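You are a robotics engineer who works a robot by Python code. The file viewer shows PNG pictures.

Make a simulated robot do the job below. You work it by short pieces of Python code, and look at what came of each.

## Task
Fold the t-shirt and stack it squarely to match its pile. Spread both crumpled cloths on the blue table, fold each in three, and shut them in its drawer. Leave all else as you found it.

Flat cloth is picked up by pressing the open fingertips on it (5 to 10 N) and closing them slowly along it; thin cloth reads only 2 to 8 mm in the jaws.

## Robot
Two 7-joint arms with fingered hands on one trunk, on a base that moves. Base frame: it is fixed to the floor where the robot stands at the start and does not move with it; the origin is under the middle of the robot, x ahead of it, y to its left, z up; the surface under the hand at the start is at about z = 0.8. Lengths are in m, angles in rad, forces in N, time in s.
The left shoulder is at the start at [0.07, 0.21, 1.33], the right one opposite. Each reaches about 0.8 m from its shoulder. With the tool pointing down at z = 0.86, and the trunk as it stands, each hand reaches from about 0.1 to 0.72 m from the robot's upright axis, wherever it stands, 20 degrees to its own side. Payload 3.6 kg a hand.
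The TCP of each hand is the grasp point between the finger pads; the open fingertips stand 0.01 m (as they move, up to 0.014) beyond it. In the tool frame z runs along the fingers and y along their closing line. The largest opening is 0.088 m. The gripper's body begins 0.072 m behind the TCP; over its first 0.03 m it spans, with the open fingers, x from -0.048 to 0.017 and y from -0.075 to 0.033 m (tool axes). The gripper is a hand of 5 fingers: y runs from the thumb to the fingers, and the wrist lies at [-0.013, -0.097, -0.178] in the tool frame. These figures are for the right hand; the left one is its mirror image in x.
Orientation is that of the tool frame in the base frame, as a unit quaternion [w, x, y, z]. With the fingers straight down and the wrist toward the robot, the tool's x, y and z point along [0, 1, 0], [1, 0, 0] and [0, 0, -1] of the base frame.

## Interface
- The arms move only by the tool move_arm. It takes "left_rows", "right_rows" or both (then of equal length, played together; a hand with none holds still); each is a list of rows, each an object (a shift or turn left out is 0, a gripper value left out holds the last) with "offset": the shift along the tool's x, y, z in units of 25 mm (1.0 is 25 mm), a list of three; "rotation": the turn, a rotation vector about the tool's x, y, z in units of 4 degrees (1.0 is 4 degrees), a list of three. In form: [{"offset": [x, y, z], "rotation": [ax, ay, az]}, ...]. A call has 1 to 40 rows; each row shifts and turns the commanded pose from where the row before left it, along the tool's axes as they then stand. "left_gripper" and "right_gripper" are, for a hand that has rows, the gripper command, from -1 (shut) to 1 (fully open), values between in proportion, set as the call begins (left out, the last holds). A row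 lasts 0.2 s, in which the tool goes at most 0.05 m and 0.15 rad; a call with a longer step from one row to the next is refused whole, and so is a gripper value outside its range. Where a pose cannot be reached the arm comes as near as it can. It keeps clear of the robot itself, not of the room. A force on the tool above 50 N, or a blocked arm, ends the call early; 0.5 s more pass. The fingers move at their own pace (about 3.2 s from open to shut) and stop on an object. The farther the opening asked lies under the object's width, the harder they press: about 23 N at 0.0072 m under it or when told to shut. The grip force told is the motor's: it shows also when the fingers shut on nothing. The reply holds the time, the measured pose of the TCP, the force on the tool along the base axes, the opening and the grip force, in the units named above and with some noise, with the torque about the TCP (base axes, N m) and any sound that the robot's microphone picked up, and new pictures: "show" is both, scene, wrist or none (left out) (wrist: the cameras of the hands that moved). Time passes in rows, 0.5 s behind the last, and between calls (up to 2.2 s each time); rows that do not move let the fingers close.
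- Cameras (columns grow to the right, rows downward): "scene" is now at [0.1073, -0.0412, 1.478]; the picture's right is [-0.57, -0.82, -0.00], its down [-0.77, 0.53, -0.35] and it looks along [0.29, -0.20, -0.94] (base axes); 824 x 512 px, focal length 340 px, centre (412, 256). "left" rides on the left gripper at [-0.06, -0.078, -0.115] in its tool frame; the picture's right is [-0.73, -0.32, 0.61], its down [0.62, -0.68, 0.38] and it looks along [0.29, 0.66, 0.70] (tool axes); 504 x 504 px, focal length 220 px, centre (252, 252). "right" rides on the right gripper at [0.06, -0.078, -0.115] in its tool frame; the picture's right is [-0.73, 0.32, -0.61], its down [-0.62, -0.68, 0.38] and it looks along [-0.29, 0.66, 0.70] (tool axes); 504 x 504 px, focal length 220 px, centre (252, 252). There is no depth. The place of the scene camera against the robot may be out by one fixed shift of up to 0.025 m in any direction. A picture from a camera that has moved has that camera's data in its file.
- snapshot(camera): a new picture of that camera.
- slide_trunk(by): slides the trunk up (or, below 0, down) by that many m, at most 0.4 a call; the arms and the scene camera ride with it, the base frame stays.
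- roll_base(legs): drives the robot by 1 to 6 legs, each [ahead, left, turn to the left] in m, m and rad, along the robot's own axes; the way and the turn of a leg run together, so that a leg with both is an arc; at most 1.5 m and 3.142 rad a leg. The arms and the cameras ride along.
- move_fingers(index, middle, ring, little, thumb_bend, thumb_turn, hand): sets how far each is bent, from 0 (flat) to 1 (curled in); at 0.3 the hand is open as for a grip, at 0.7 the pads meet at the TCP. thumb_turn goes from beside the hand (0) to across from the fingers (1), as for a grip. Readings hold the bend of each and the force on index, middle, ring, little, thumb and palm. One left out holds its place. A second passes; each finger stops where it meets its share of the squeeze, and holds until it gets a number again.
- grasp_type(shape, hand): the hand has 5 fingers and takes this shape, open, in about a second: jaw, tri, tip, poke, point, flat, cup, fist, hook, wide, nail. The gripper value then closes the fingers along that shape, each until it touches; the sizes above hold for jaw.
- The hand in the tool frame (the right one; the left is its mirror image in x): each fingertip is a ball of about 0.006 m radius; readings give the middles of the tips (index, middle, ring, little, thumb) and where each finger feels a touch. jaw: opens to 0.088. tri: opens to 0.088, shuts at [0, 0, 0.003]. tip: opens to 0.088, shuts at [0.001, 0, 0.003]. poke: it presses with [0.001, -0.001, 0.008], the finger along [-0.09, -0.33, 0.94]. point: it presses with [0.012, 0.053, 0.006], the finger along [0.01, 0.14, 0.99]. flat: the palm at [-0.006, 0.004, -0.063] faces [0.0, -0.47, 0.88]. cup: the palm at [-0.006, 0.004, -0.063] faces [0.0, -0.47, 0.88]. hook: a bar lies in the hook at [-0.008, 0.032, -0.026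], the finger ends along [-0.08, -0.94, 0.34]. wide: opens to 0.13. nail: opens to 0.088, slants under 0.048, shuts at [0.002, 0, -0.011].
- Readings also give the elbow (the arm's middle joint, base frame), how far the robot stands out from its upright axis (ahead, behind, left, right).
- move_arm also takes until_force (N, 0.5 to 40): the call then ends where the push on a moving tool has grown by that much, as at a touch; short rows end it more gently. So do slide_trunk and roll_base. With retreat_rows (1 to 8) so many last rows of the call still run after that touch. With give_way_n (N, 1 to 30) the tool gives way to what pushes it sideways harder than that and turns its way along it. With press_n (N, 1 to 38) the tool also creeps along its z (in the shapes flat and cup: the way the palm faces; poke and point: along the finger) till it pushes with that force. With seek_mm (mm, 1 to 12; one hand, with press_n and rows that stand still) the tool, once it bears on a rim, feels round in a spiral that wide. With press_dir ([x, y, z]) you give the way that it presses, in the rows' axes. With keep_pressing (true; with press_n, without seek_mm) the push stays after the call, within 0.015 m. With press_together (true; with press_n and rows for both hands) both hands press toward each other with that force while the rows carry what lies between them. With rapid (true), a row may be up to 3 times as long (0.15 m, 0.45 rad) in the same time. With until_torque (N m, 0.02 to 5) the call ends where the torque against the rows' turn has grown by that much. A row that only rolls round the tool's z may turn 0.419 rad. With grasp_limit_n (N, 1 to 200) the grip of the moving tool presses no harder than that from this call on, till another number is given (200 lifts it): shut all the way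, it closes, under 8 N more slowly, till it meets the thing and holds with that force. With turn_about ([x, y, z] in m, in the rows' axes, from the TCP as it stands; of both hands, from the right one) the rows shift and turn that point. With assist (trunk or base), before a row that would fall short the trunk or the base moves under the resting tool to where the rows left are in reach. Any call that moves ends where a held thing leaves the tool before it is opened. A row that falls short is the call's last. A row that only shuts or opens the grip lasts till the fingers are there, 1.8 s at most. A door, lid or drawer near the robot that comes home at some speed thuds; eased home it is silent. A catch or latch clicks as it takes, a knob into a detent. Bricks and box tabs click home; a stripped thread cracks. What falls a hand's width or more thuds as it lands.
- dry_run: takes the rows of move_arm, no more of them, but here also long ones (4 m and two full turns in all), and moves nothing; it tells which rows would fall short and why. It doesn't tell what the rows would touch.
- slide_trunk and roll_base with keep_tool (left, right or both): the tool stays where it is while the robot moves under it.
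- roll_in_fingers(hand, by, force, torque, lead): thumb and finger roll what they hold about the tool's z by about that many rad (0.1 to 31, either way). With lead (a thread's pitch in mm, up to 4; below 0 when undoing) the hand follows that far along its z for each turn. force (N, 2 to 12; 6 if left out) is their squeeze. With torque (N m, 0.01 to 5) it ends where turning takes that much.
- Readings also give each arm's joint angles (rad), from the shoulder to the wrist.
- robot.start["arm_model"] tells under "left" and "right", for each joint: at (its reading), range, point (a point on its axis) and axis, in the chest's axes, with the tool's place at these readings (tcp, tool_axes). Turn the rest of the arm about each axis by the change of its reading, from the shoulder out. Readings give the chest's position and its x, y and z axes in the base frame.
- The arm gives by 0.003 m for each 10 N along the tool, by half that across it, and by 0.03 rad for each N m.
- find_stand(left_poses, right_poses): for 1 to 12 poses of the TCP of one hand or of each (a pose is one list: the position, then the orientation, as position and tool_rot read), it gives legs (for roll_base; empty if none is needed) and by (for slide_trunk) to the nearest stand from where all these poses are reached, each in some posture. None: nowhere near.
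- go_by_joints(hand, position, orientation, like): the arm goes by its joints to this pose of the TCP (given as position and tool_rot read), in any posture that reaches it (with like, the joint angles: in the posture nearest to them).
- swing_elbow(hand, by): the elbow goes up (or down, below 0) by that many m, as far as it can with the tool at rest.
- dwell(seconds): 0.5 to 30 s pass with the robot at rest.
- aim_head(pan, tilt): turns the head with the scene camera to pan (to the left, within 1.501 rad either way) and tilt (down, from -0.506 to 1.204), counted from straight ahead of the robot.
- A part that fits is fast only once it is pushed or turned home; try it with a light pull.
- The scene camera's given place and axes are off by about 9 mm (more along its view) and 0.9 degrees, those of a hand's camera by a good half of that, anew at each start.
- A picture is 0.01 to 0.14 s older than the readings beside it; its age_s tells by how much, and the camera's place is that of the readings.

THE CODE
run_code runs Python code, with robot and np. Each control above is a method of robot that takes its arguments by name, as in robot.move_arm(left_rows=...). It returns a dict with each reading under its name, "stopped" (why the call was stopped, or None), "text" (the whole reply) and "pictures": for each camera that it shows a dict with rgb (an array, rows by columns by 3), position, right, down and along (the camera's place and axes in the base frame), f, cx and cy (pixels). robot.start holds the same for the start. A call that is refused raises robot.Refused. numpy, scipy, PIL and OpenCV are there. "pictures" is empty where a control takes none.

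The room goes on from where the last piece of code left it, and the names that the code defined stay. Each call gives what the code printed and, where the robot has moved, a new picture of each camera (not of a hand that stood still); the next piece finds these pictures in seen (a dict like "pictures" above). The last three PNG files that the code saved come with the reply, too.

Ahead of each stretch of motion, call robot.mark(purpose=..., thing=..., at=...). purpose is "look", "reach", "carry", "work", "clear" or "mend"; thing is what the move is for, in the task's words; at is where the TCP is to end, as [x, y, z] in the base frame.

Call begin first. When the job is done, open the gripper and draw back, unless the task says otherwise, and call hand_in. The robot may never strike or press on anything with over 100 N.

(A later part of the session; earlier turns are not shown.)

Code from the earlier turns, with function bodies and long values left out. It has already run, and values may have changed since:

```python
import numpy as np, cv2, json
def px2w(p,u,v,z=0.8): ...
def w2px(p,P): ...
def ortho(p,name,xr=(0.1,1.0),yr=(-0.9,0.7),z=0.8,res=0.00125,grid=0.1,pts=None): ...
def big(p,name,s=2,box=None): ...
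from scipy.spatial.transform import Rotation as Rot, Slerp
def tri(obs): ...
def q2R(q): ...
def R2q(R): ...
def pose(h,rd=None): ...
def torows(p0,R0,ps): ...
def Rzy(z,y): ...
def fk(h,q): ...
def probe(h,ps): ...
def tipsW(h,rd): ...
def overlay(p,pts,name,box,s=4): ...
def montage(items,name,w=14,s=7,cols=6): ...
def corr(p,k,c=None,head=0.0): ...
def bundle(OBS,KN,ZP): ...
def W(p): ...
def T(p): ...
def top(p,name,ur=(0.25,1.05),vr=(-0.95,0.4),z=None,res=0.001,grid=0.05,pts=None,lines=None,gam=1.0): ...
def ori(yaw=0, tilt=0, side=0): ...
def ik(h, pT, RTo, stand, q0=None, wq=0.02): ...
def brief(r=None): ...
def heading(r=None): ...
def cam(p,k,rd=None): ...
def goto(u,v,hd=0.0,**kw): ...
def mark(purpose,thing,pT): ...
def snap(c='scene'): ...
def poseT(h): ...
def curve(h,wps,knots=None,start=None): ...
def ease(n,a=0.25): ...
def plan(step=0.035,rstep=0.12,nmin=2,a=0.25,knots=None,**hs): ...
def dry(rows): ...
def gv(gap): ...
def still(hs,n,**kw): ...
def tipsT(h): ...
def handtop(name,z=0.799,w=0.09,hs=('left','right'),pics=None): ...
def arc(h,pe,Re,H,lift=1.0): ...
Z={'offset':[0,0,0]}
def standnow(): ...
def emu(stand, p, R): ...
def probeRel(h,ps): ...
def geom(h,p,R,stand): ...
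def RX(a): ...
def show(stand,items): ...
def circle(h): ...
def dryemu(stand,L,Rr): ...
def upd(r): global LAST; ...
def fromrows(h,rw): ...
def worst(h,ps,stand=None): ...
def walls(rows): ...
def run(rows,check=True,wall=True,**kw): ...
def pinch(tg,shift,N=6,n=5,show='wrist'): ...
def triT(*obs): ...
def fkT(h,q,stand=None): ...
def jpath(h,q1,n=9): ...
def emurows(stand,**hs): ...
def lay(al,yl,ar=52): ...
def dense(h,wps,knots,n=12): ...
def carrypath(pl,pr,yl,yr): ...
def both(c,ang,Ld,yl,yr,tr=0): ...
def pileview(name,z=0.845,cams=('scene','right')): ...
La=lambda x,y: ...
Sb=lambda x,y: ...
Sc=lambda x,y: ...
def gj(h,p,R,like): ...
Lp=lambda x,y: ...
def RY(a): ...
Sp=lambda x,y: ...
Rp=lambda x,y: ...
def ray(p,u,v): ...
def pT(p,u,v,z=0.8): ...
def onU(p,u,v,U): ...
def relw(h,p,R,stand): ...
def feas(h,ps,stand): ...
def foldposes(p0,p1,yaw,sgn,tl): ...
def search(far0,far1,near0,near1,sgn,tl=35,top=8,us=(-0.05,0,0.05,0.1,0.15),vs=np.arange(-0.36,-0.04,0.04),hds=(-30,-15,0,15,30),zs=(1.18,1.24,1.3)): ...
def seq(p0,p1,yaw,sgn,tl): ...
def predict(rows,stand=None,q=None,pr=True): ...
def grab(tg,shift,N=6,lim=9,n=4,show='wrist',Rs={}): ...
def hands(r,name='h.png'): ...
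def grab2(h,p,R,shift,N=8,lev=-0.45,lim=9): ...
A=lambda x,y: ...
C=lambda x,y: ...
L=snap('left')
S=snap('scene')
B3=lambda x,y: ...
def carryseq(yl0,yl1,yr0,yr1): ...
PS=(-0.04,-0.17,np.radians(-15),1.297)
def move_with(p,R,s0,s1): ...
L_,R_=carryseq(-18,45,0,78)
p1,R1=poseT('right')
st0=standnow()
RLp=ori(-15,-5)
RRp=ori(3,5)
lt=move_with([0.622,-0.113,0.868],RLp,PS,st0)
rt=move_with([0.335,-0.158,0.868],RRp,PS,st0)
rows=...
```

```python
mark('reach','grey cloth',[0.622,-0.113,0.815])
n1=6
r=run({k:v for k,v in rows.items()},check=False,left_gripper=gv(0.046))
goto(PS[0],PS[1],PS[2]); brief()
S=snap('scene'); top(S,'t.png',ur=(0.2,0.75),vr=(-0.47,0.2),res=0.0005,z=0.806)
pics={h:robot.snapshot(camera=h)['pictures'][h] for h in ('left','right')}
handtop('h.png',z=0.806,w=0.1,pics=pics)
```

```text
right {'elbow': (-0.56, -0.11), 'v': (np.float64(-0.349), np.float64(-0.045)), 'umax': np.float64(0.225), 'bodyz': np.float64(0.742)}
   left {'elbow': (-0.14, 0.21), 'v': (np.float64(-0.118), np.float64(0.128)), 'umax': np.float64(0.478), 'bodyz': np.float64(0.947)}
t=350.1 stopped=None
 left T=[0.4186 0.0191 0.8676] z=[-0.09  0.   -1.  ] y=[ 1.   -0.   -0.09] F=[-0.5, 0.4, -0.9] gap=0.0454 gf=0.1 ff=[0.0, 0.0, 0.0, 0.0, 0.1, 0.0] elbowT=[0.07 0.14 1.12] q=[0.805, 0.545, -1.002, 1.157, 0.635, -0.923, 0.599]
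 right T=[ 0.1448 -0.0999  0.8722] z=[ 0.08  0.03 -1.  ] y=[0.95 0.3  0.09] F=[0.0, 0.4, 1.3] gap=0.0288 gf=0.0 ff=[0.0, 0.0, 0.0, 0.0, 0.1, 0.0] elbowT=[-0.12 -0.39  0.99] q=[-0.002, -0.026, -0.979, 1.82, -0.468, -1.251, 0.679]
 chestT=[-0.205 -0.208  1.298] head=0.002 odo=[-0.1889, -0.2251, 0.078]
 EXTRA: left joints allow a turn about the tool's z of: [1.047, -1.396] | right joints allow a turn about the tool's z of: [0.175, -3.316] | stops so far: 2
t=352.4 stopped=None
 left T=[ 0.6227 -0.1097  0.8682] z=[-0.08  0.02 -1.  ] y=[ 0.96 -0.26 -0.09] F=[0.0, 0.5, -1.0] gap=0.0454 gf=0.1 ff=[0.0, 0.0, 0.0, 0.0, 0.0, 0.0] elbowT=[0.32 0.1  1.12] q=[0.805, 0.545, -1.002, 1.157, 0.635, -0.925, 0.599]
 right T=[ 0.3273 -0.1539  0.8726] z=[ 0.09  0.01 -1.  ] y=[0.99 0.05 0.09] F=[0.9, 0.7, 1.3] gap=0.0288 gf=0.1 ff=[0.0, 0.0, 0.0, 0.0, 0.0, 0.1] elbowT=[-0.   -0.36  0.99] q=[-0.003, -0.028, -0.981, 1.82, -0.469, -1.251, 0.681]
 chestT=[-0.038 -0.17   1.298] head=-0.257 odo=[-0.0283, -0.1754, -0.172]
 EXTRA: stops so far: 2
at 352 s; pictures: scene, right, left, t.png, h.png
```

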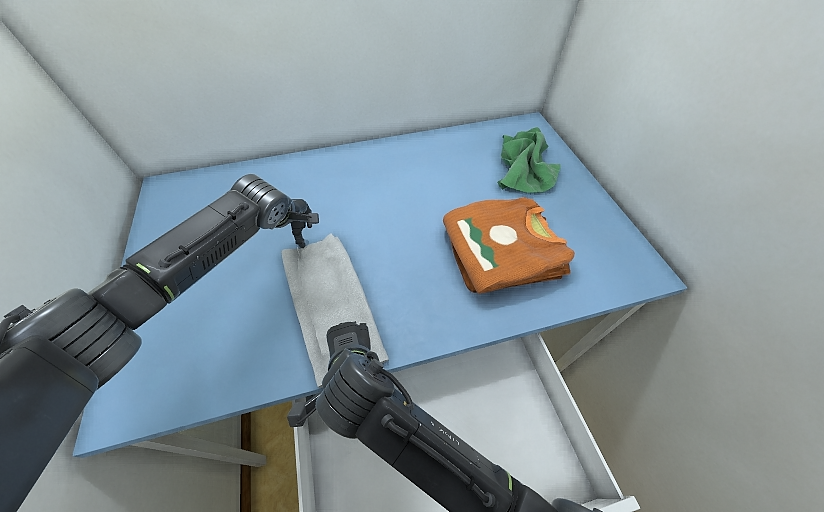

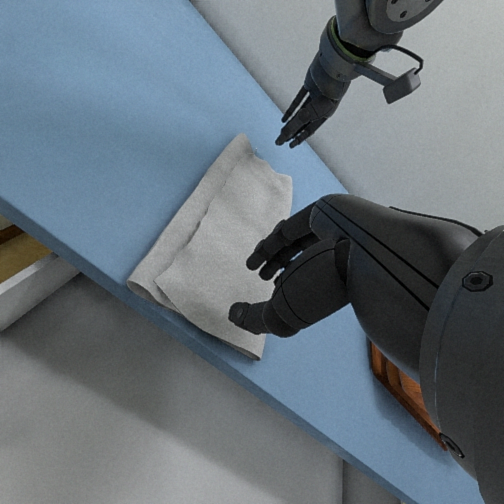

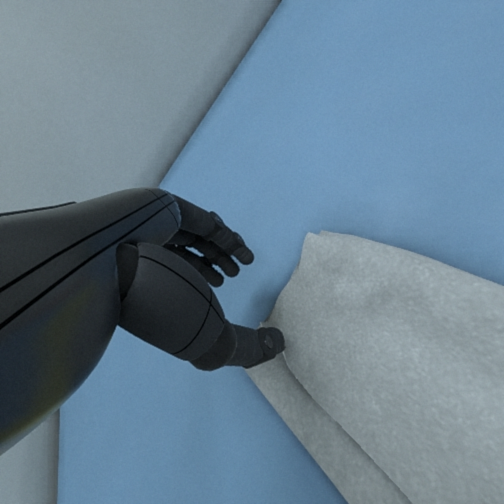

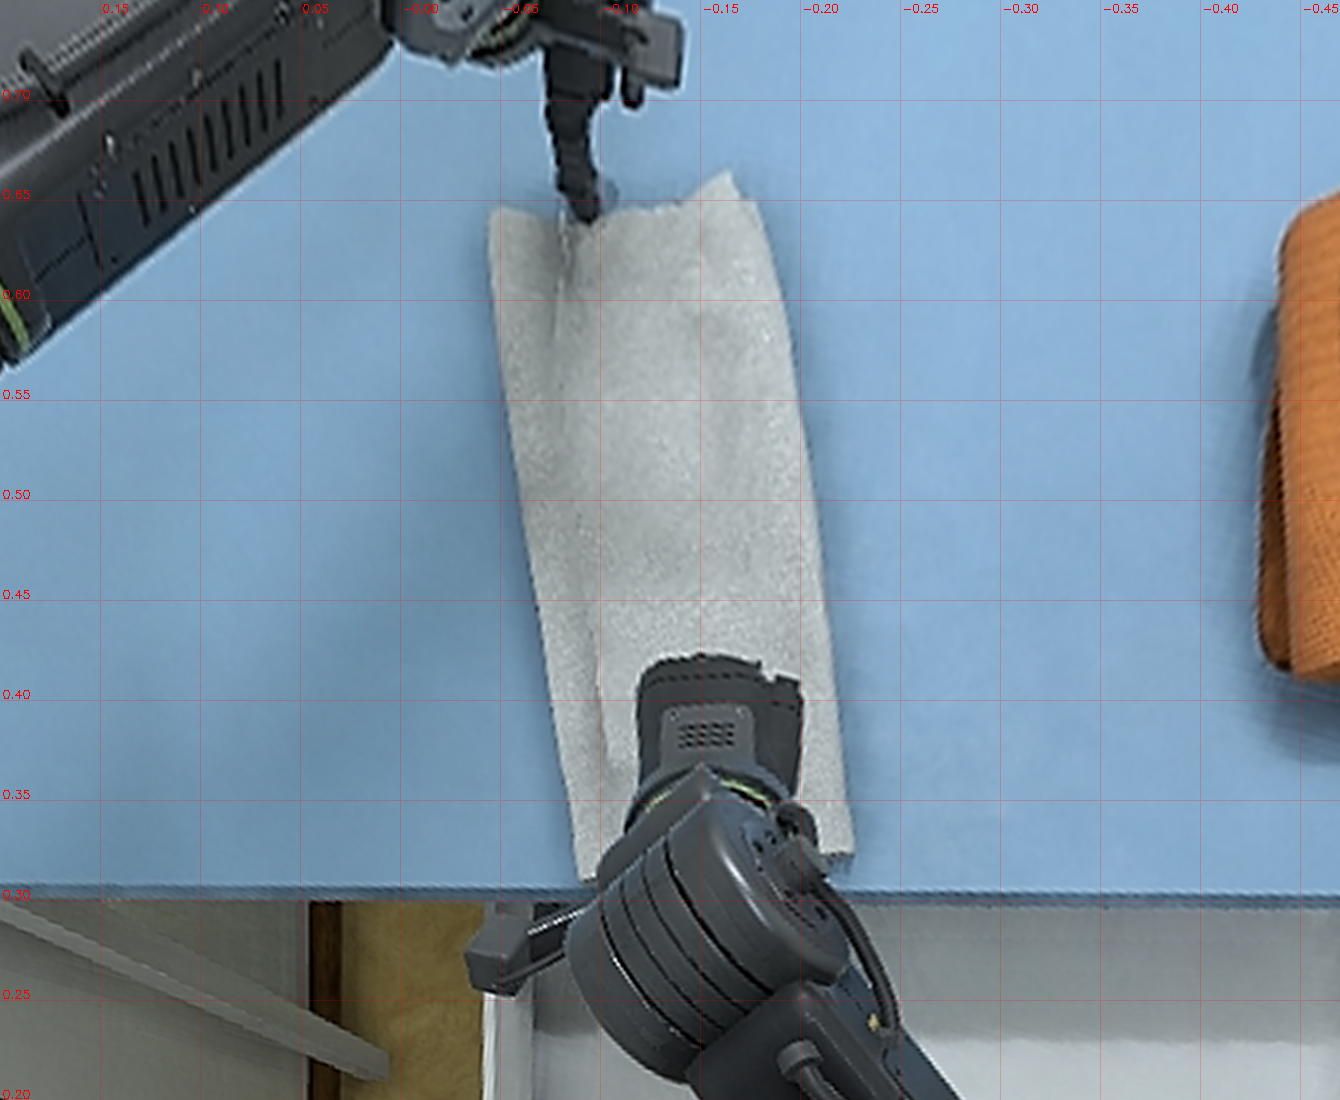

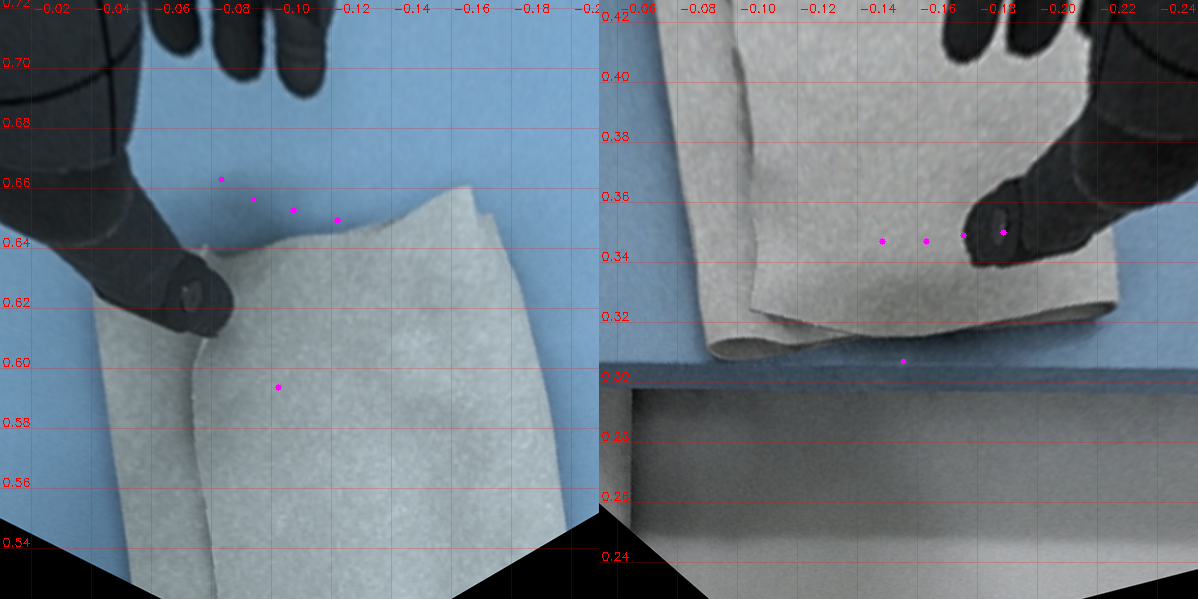

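```python
RLp=ori(-12,-6); RRp=ori(5,4.5)
rows=plan(step=0.015,nmin=4,left=[([0.626,-0.119,0.817],RLp)],right=[([0.3375,-0.154,0.817],RRp)])
run(rows,left_gripper=gv(0.040),right_gripper=gv(0.040))
r=run({'left_rows':[Z]*3,'right_rows':[Z]*3},check=False,wall=False,press_n=7,show='wrist')
print(tipsT('left').round(4),tipsT('right').round(4)); hands(r)
```

```text
dry n=5: every row is in reach
   left {'elbow': (-0.17, 0.1), 'v': (np.float64(-0.189), np.float64(-0.018)), 'umax': np.float64(0.694), 'bodyz': np.float64(0.903)}
   right {'elbow': (-0.46, -0.09), 'v': (np.float64(-0.237), np.float64(-0.074)), 'umax': np.float64(0.401), 'bodyz': np.float64(0.891)}
t=354.0 stopped=None
 left T=[ 0.6266 -0.119   0.8164] z=[-0.1   0.02 -0.99] y=[ 0.97 -0.21 -0.1 ] F=[-0.6, 1.0, -0.7] gap=0.0401 gf=0.1 ff=[0.1, 0.1, 0.0, 0.0, 0.1, 0.1] elbowT=[0.32 0.06 1.1 ] q=[0.794, 0.412, -1.007, 0.904, 0.6, -0.801, 0.588]
 right T=[ 0.3381 -0.1544  0.8167] z=[ 0.08  0.01 -1.  ] y=[0.99 0.08 0.08] F=[0.8, 0.6, 1.5] gap=0.0396 gf=0.0 ff=[0.0, 0.0, 0.0, 0.1, 0.0, 0.0] elbowT=[ 0.   -0.37  0.99] q=[0.021, -0.024, -0.965, 1.621, -0.45, -1.073, 0.723]
 chestT=[-0.037 -0.17   1.298] head=-0.257 odo=[-0.0283, -0.1754, -0.172]
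 EXTRA: left joints allow a turn about the tool's z of: [0.524, -0.873] | right joints allow a turn about the tool's z of: [0.175, -2.967] | stops so far: 2
   left {'elbow': (-0.14, 0.06), 'v': (np.float64(-0.188), np.float64(-0.029)), 'umax': np.float64(0.695), 'bodyz': np.float64(0.902)}
   right {'elbow': (-0.45, -0.11), 'v': (np.float64(-0.237), np.float64(-0.077)), 'umax': np.float64(0.402), 'bodyz': np.float64(0.891)}
t=355.0 stopped=None
 left T=[ 0.6265 -0.1196  0.812 ] z=[-0.09  0.01 -1.  ] y=[ 0.97 -0.21 -0.09] F=[0.6, 2.4, 8.4] gap=0.0400 gf=0.0 ff=[6.9, 2.2, 0.0, 0.0, 0.0, 0.0] elbowT=[0.32 0.05 1.1 ] q=[0.791, 0.398, -1.007, 0.874, 0.595, -0.773, 0.585]
 right T=[ 0.337  -0.1538  0.8135] z=[ 0.08  0.01 -1.  ] y=[0.99 0.08 0.08] F=[1.1, 0.6, 1.9] gap=0.0396 gf=0.0 ff=[0.0, 0.0, 0.0, 0.1, 0.0, 0.0] elbowT=[ 0.   -0.37  0.99] q=[0.021, -0.026, -0.963, 1.607, -0.454, -1.061, 0.728]
 chestT=[-0.039 -0.17   1.298] head=-0.257 odo=[-0.0283, -0.1754, -0.172]
 EXTRA: left joints allow a turn about the tool's z of: [0.349, -0.873] | right joints allow a turn about the tool's z of: [0.175, -2.793] | stops so far: 2
[[ 0.6494 -0.1295  0.8062]
 [ 0.6534 -0.1158  0.8063]
 [ 0.6572 -0.1029  0.8084]
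 [ 0.6627 -0.0914  0.8189]
 [ 0.6004 -0.1138  0.8127]] [[ 0.3627 -0.1464  0.8121]
 [ 0.3641 -0.1597  0.8127]
 [ 0.3651 -0.1737  0.8148]
 [ 0.3677 -0.1872  0.8261]
 [ 0.3101 -0.156   0.8092]]
at 355 s; pictures: scene, right, left, h.png
```

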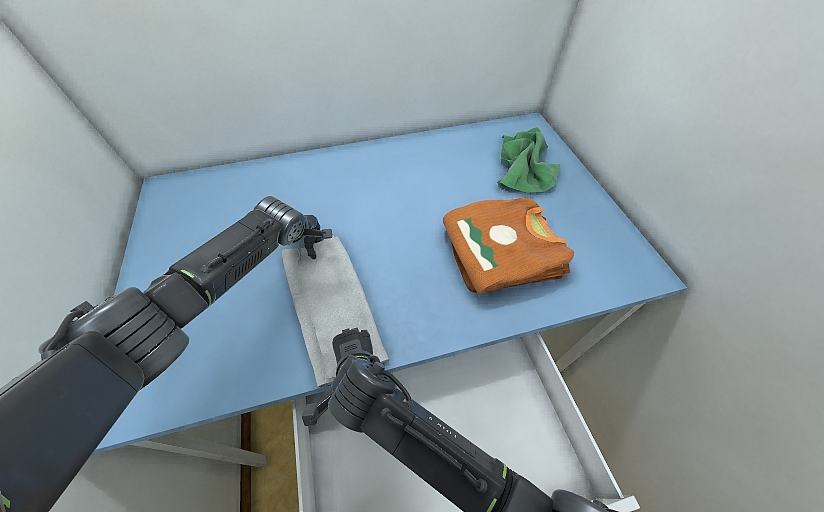

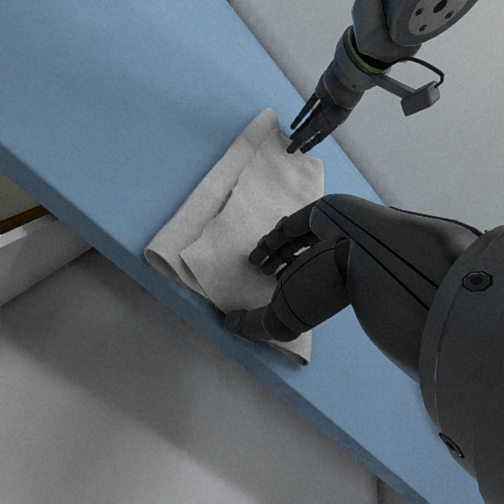

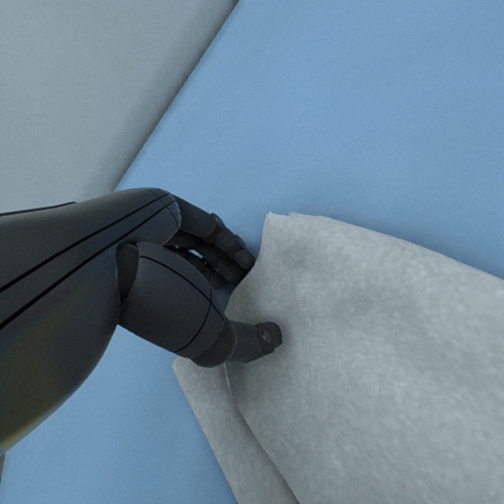

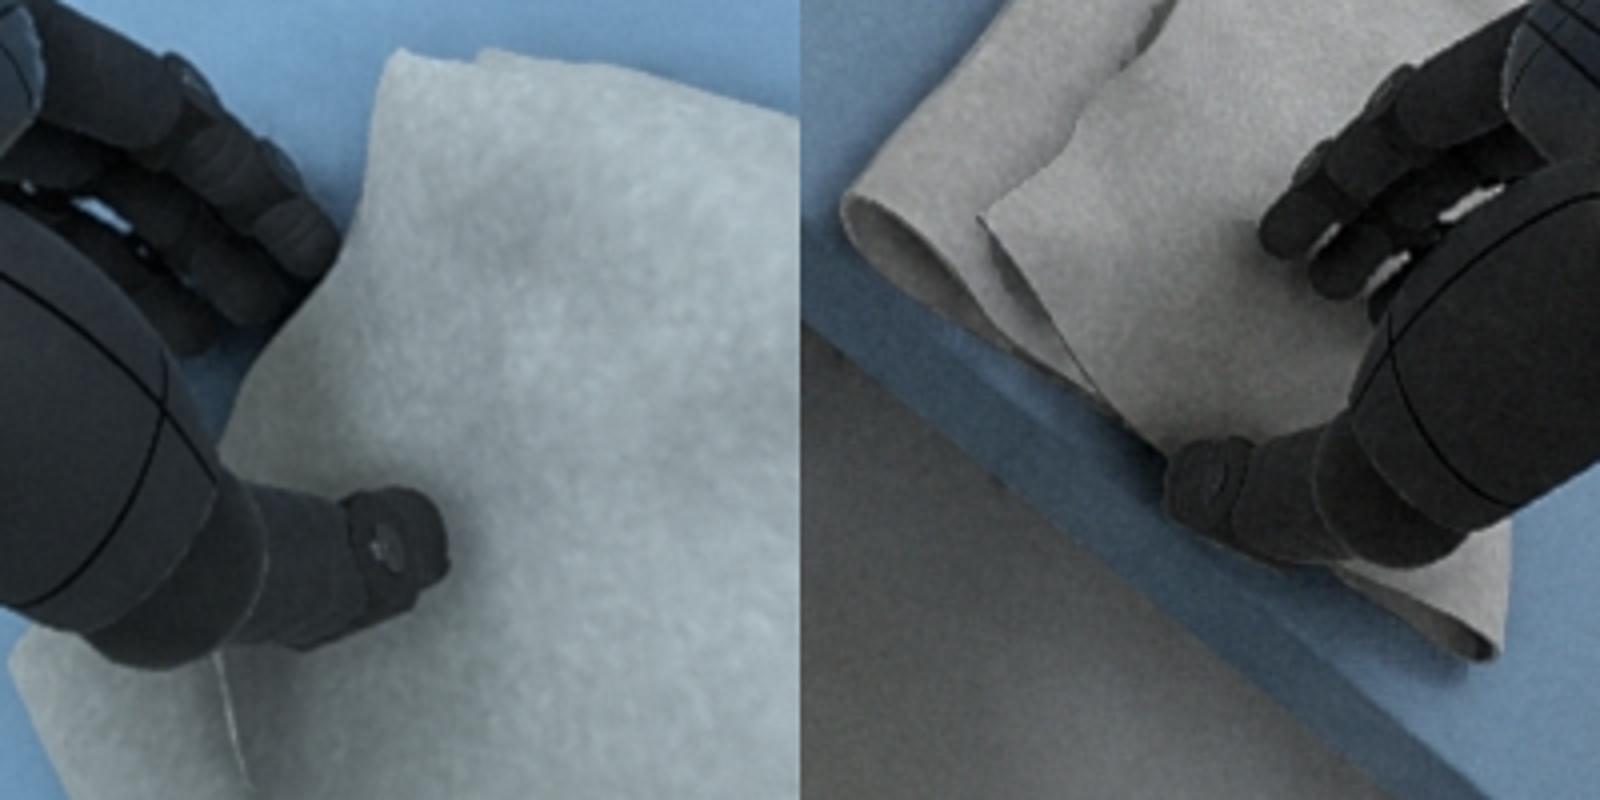

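```python
run({'left_rows':[{'rotation':[-0.35,0,0]},Z],'right_rows':[Z]*2},check=False,wall=False,press_n=7)
print(tipsT('left').round(4),tipsT('right').round(4))
n=6
r=run({'left_rows':[{'offset':[0,-0.014/n/0.025,0]}]*n+[Z]*3,'right_rows':[{'offset':[0,0.014/n/0.025,0]}]*n+[Z]*3},check=False,wall=False,press_n=7,grasp_limit_n=10,left_gripper=-1,right_gripper=-1,show='wrist')
print(tipsT('left').round(4),tipsT('right').round(4)); hands(r)
```

```text
left {'elbow': (-0.14, 0.06), 'v': (np.float64(-0.188), np.float64(-0.028)), 'umax': np.float64(0.695), 'bodyz': np.float64(0.897)}
   right {'elbow': (-0.45, -0.11), 'v': (np.float64(-0.237), np.float64(-0.077)), 'umax': np.float64(0.401), 'bodyz': np.float64(0.887)}
t=356.0 stopped=None
 left T=[ 0.6259 -0.1194  0.8118] z=[-0.07  0.02 -1.  ] y=[ 0.97 -0.21 -0.07] F=[-0.3, 1.3, 8.5] gap=0.0403 gf=0.1 ff=[7.9, 0.9, 0.0, 0.1, 0.0, 0.0] elbowT=[0.31 0.06 1.1 ] q=[0.778, 0.408, -1.007, 0.901, 0.562, -0.764, 0.614]
 right T=[ 0.3381 -0.1541  0.8122] z=[ 0.08  0.01 -1.  ] y=[0.99 0.08 0.08] F=[0.8, 0.3, 5.1] gap=0.0394 gf=0.0 ff=[0.1, 0.0, 0.0, 0.0, 2.9, 0.0] elbowT=[ 0.01 -0.37  0.99] q=[0.024, -0.028, -0.962, 1.599, -0.45, -1.058, 0.73]
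 chestT=[-0.039 -0.17   1.298] head=-0.257 odo=[-0.0283, -0.1754, -0.172]
 EXTRA: left joints allow a turn about the tool's z of: [0.349, -0.873] | right joints allow a turn about the tool's z of: [0.175, -2.793] | stops so far: 2
[[ 0.6503 -0.1294  0.8068]
 [ 0.6529 -0.1162  0.8072]
 [ 0.6566 -0.1027  0.8088]
 [ 0.662  -0.0912  0.8194]
 [ 0.5993 -0.1139  0.8115]] [[ 0.3638 -0.1467  0.8108]
 [ 0.3652 -0.16    0.8113]
 [ 0.3662 -0.174   0.8134]
 [ 0.3689 -0.1875  0.8247]
 [ 0.3115 -0.1561  0.8072]]
   left {'elbow': (-0.15, 0.08), 'v': (np.float64(-0.188), np.float64(-0.026)), 'umax': np.float64(0.692), 'bodyz': np.float64(0.897)}
   right {'elbow': (-0.45, -0.11), 'v': (np.float64(-0.237), np.float64(-0.076)), 'umax': np.float64(0.416), 'bodyz': np.float64(0.886)}
t=358.5 stopped=None
 left T=[ 0.6121 -0.1165  0.8114] z=[-0.08  0.02 -1.  ] y=[ 0.97 -0.21 -0.08] F=[0.3, 0.2, 8.2] gap=0.0000 gf=10.5 ff=[0.0, 1.5, 0.0, 0.0, 0.1, 0.1] elbowT=[0.31 0.07 1.1 ] q=[0.744, 0.449, -1.004, 0.997, 0.536, -0.805, 0.656]
 right T=[ 0.3524 -0.1523  0.8139] z=[ 0.08  0.01 -1.  ] y=[0.99 0.08 0.08] F=[-0.2, 1.4, 6.2] gap=0.0000 gf=9.9 ff=[0.1, 0.0, 0.1, 0.1, 0.0, 0.0] elbowT=[ 0.02 -0.36  0.99] q=[0.056, -0.051, -0.949, 1.56, -0.436, -1.049, 0.719]
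 chestT=[-0.039 -0.17   1.298] head=-0.257 odo=[-0.0283, -0.1754, -0.172]
 EXTRA: left joints allow a turn about the tool's z of: [0.698, -1.047] | right joints allow a turn about the tool's z of: [0.175, -2.618] | stops so far: 2
[[ 0.6142 -0.1221  0.8067]
 [ 0.6155 -0.1071  0.8066]
 [ 0.6177 -0.0934  0.81  ]
 [ 0.6208 -0.0824  0.8219]
 [ 0.6011 -0.1153  0.8088]] [[ 0.354  -0.1473  0.8113]
 [ 0.3585 -0.1619  0.8101]
 [ 0.3543 -0.1751  0.8127]
 [ 0.3549 -0.1884  0.8229]
 [ 0.3412 -0.1528  0.8087]]
at 359 s; pictures: scene, right, left, h.png
```

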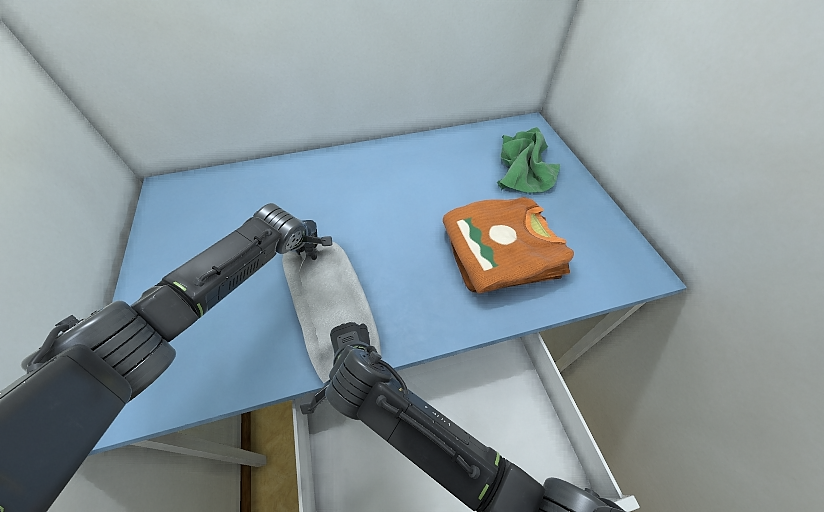

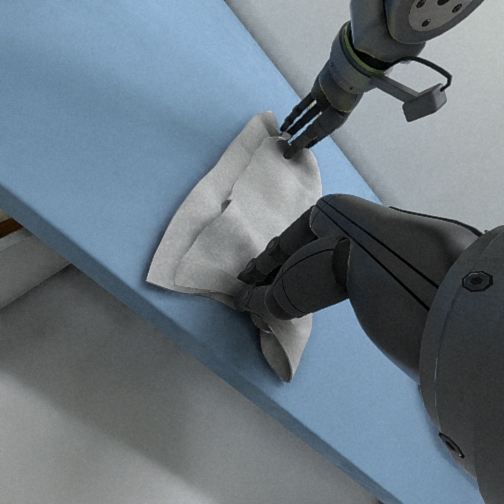

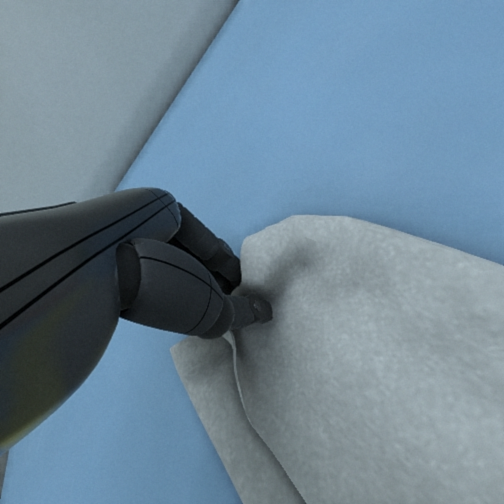

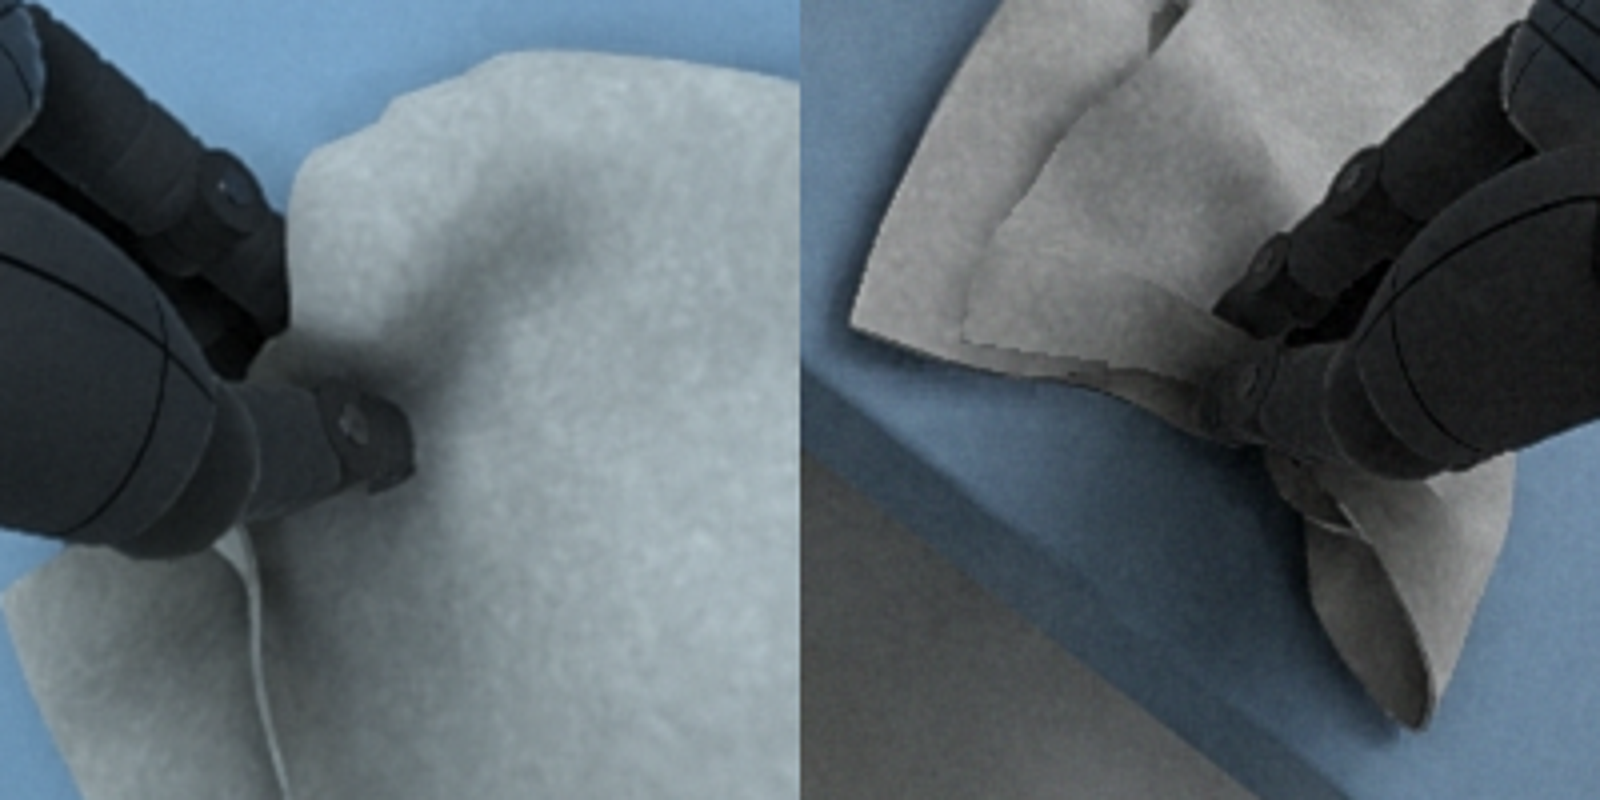

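```python
mark('carry','grey cloth',[0.225,-0.29,0.69])
rows=plan(step=0.012,nmin=3,left=[([0.614,-0.116,0.850],None)],right=[([0.350,-0.153,0.850],None)])
r=run(rows,show='both'); hands(r)
big(r['pictures']['right'],'r.png',3,(100,60,380,420))
```

```text
dry n=5: every row is in reach
   left {'elbow': (-0.17, 0.1), 'v': (np.float64(-0.186), np.float64(-0.026)), 'umax': np.float64(0.683), 'bodyz': np.float64(0.902)}
   right {'elbow': (-0.46, -0.1), 'v': (np.float64(-0.236), np.float64(-0.075)), 'umax': np.float64(0.416), 'bodyz': np.float64(0.892)}
t=360.3 stopped=None
 left T=[ 0.6134 -0.1152  0.8464] z=[-0.08  0.02 -1.  ] y=[ 0.97 -0.21 -0.08] F=[-0.5, 0.2, -0.6] gap=0.0000 gf=9.7 ff=[0.0, 0.0, 0.0, 0.0, 0.1, 0.0] elbowT=[0.31 0.09 1.11] q=[0.756, 0.513, -0.984, 1.145, 0.548, -0.913, 0.679]
 right T=[ 0.3501 -0.1531  0.8472] z=[ 0.08  0.01 -1.  ] y=[0.99 0.08 0.08] F=[0.4, 0.4, 0.7] gap=0.0000 gf=10.1 ff=[0.0, 0.0, 0.0, 0.0, 0.0, 0.0] elbowT=[ 0.02 -0.37  0.99] q=[0.096, -0.016, -1.002, 1.684, -0.387, -1.178, 0.723]
 chestT=[-0.037 -0.17   1.298] head=-0.257 odo=[-0.0283, -0.1754, -0.172]
 EXTRA: left joints allow a turn about the tool's z of: [1.047, -1.222] | right joints allow a turn about the tool's z of: [0.175, -2.967] | stops so far: 2
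at 360 s; pictures: scene, right, left, h.png, r.png
```

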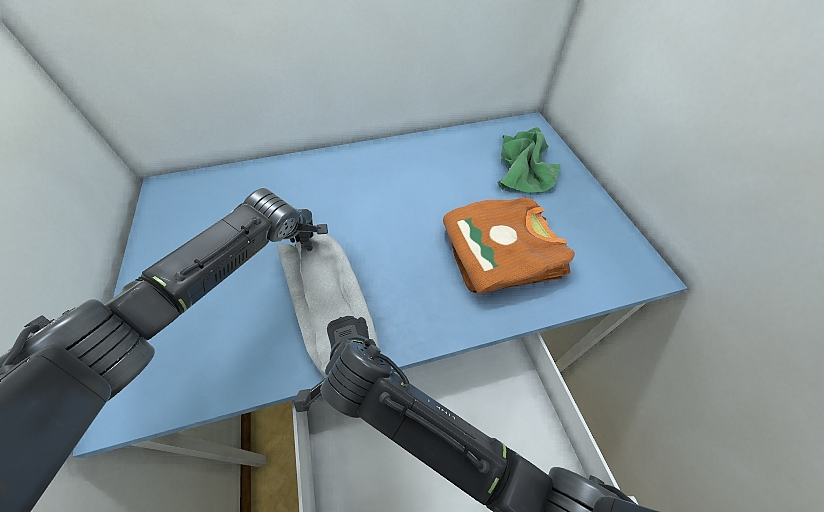

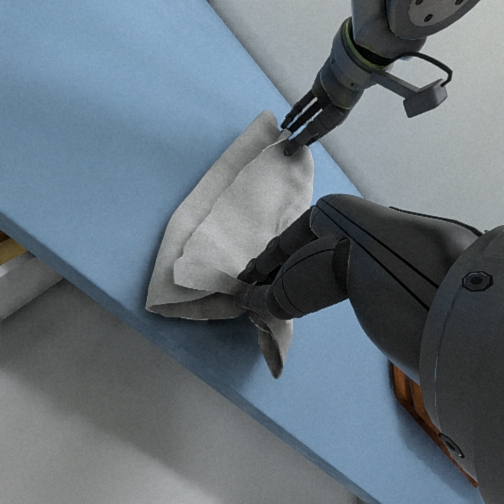

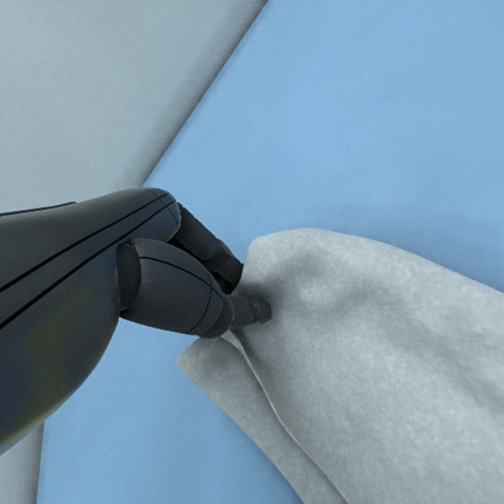

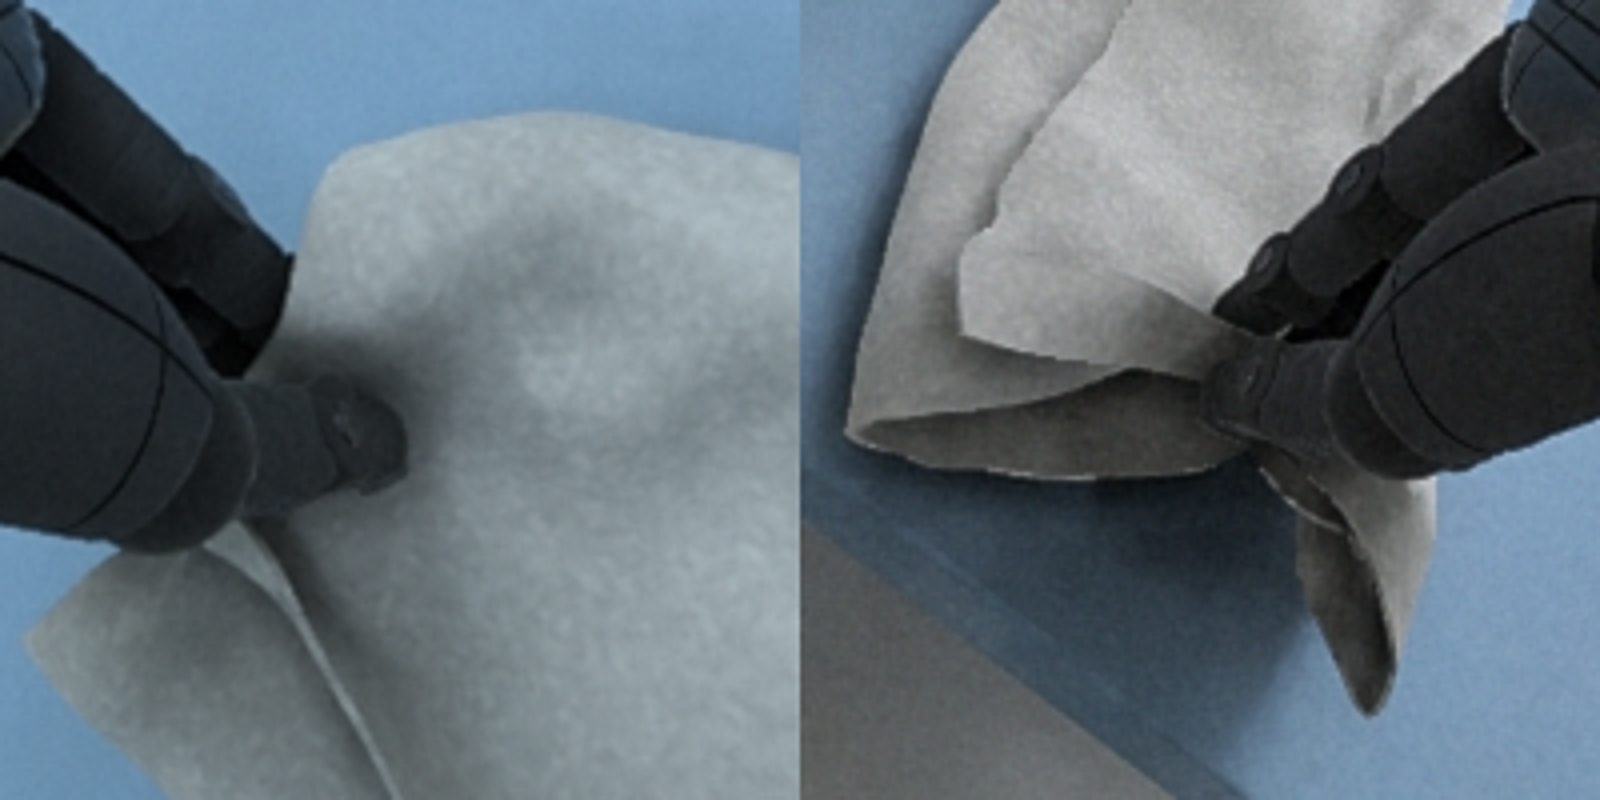

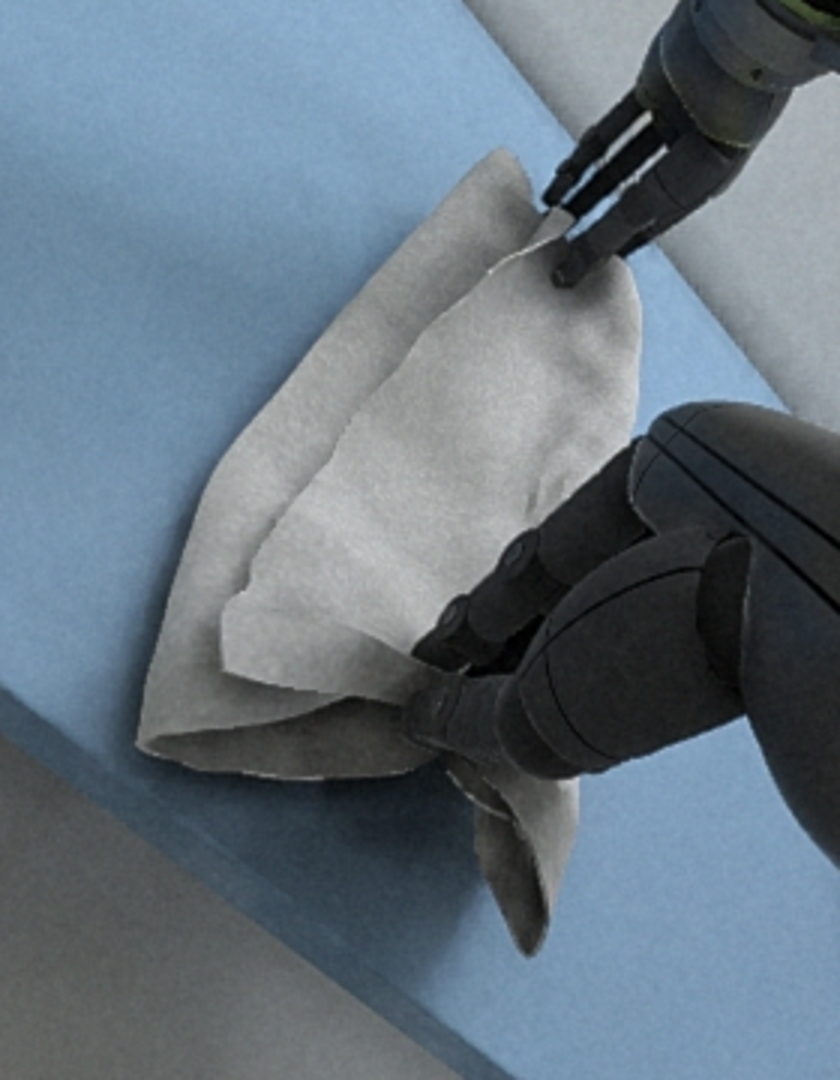

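```python
rows=plan(step=0.015,nmin=3,left=[([0.615,-0.114,0.900],ori(-10,-3))],right=[([0.346,-0.154,0.900],ori(14,4))])
r=run(rows,show='both')
big(r['pictures']['right'],'r.png',3,(100,60,380,420))
```

```text
dry n=5: every row is in reach
   left {'elbow': (-0.19, 0.12), 'v': (np.float64(-0.186), np.float64(-0.025)), 'umax': np.float64(0.682), 'bodyz': np.float64(0.939)}
   right {'elbow': (-0.48, -0.09), 'v': (np.float64(-0.253), np.float64(-0.078)), 'umax': np.float64(0.416), 'bodyz': np.float64(0.928)}
t=361.8 stopped=None
 left T=[ 0.6152 -0.1141  0.8997] z=[-0.05  0.01 -1.  ] y=[ 0.98 -0.17 -0.05] F=[-0.8, 0.3, -1.1] gap=0.0000 gf=10.1 ff=[0.0, 0.0, 0.0, 0.0, 0.0, 0.0] elbowT=[0.31 0.11 1.12] q=[0.771, 0.581, -0.941, 1.33, 0.527, -1.052, 0.754]
 right T=[ 0.346  -0.1544  0.8994] z=[ 0.07  0.02 -1.  ] y=[0.97 0.24 0.07] F=[0.6, 0.3, 0.9] gap=0.0000 gf=9.6 ff=[0.1, 0.1, 0.0, 0.0, 0.0, 0.0] elbowT=[ 0.04 -0.39  1.  ] q=[0.152, 0.024, -1.0, 1.868, -0.211, -1.304, 0.525]
 chestT=[-0.037 -0.17   1.298] head=-0.257 odo=[-0.0283, -0.1754, -0.172]
 EXTRA: left joints allow a turn about the tool's z of: [1.396, -1.396] | right joints allow a turn about the tool's z of: [0.349, -2.967] | stops so far: 2
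at 362 s; pictures: scene, right, left, r.png
```

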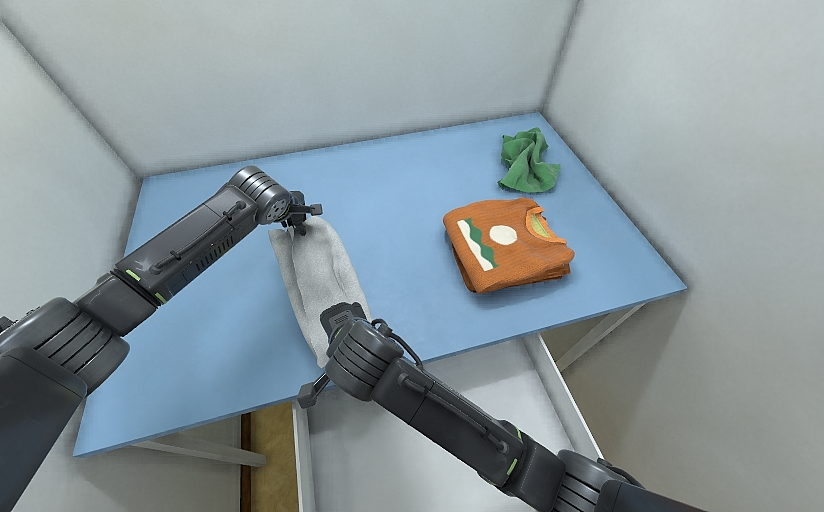

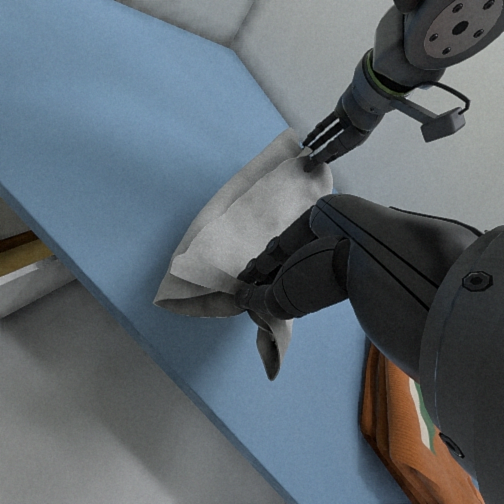

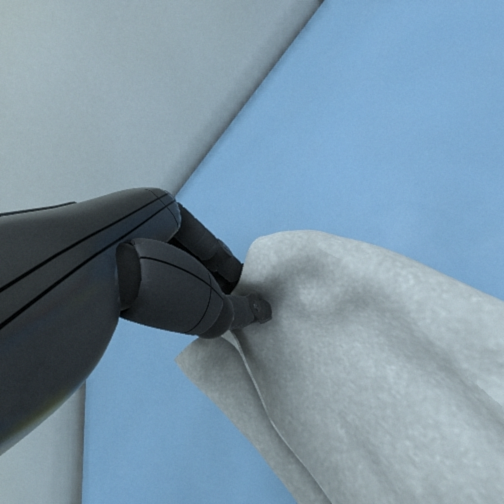

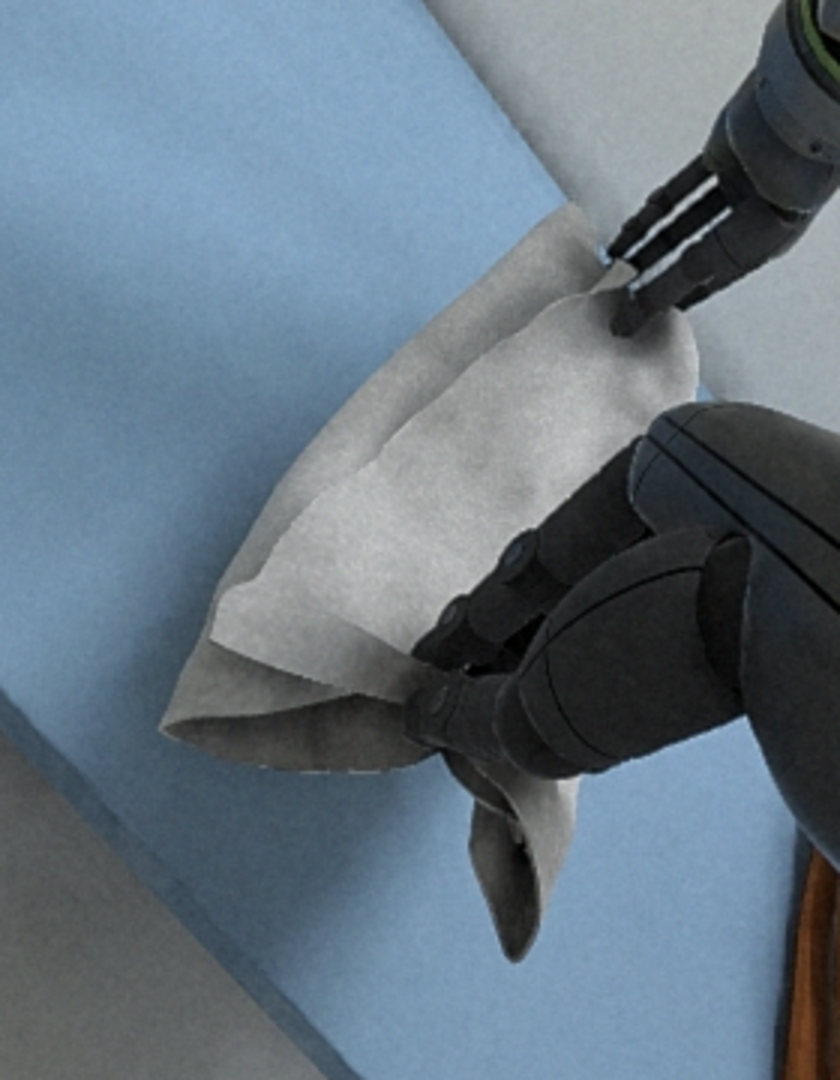

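```python
goto(-0.12,-0.37,np.radians(22)); brief()
pl,Rl=poseT('left'); pr,Rr_=poseT('right')
c0=(pl+pr)/2; d=pl-pr; a0=np.arctan2(d[1],d[0]); half=np.linalg.norm(d[:2])/2; print(c0,np.degrees(a0),half)
def pair(c0,c1,a0,a1,half,zf,Rl0,Rl1,Rr0,Rr1):
    sl=Slerp([0,1],Rot.concatenate([Rl0,Rl1])); sr=Slerp([0,1],Rot.concatenate([Rr0,Rr1]))
    def mk(sg,sx):
        def f(s):
            s=min(1,max(0,s)); a=a0+(a1-a0)*s; c=np.array(c0[:2])+(np.array(c1[:2])-np.array(c0[:2]))*s
            return np.r_[c+sg*half*np.array([np.cos(a),np.sin(a)]),zf(s)],sx(s)
        return f
    return mk(1,sl),mk(-1,sr)
fl,fr=pair(c0,[0.205,-0.29],a0,np.pi/2,half,lambda s:c0[2]-0.085*s**3,Rl,ori(52,0),Rr_,ori(80,2))
rows=plan(step=0.025,rstep=0.08,left=fl,right=fr); predict(rows); dry(rows); walls(rows)
```

```text
t=364.4 stopped=None
 left T=[0.3736 0.0683 0.9001] z=[-0.04 -0.02 -1.  ] y=[ 0.89  0.45 -0.05] F=[-0.6, 0.0, -0.6] gap=0.0000 gf=9.8 ff=[0.0, 0.1, 0.0, 0.1, 0.0, 0.1] elbowT=[-0.    0.07  1.12] q=[0.771, 0.581, -0.942, 1.332, 0.527, -1.052, 0.754]
 right T=[ 0.1822 -0.1255  0.8999] z=[ 0.04  0.05 -1.  ] y=[0.63 0.77 0.07] F=[-0.2, 1.4, 0.9] gap=0.0000 gf=9.9 ff=[0.1, 0.1, 0.1, 0.0, 0.0, 0.0] elbowT=[ 0.08 -0.5   1.  ] q=[0.152, 0.024, -0.998, 1.869, -0.211, -1.306, 0.525]
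 chestT=[-0.115 -0.368  1.298] head=0.385 odo=[-0.0894, -0.3752, 0.468]
 EXTRA: stops so far: 2
[ 0.27789377 -0.02856626  0.9       ] 45.36511760685428 0.136154764881733
left elbow v -0.03 0.09 z 1.08 1.22 end [ 0.14 -0.03  1.21] [ 1.36  0.08 -2.49  1.82  0.66 -1.37  2.78]
right elbow v -0.77 -0.5 z 1.0 1.14 end [ 0.14 -0.77  1.14] [-0.    1.11 -0.99  2.08  0.57 -0.43  0.  ]
dry n=18: every row is in reach
   left {'elbow': (-0.4, 0.11), 'v': (np.float64(-0.282), np.float64(0.135)), 'umax': np.float64(0.433), 'bodyz': np.float64(0.895)}
   right {'elbow': (-0.78, -0.23), 'v': (np.float64(-0.59), np.float64(-0.072)), 'umax': np.float64(0.263), 'bodyz': np.float64(0.892)}
at 364 s; pictures: scene, right, left
```

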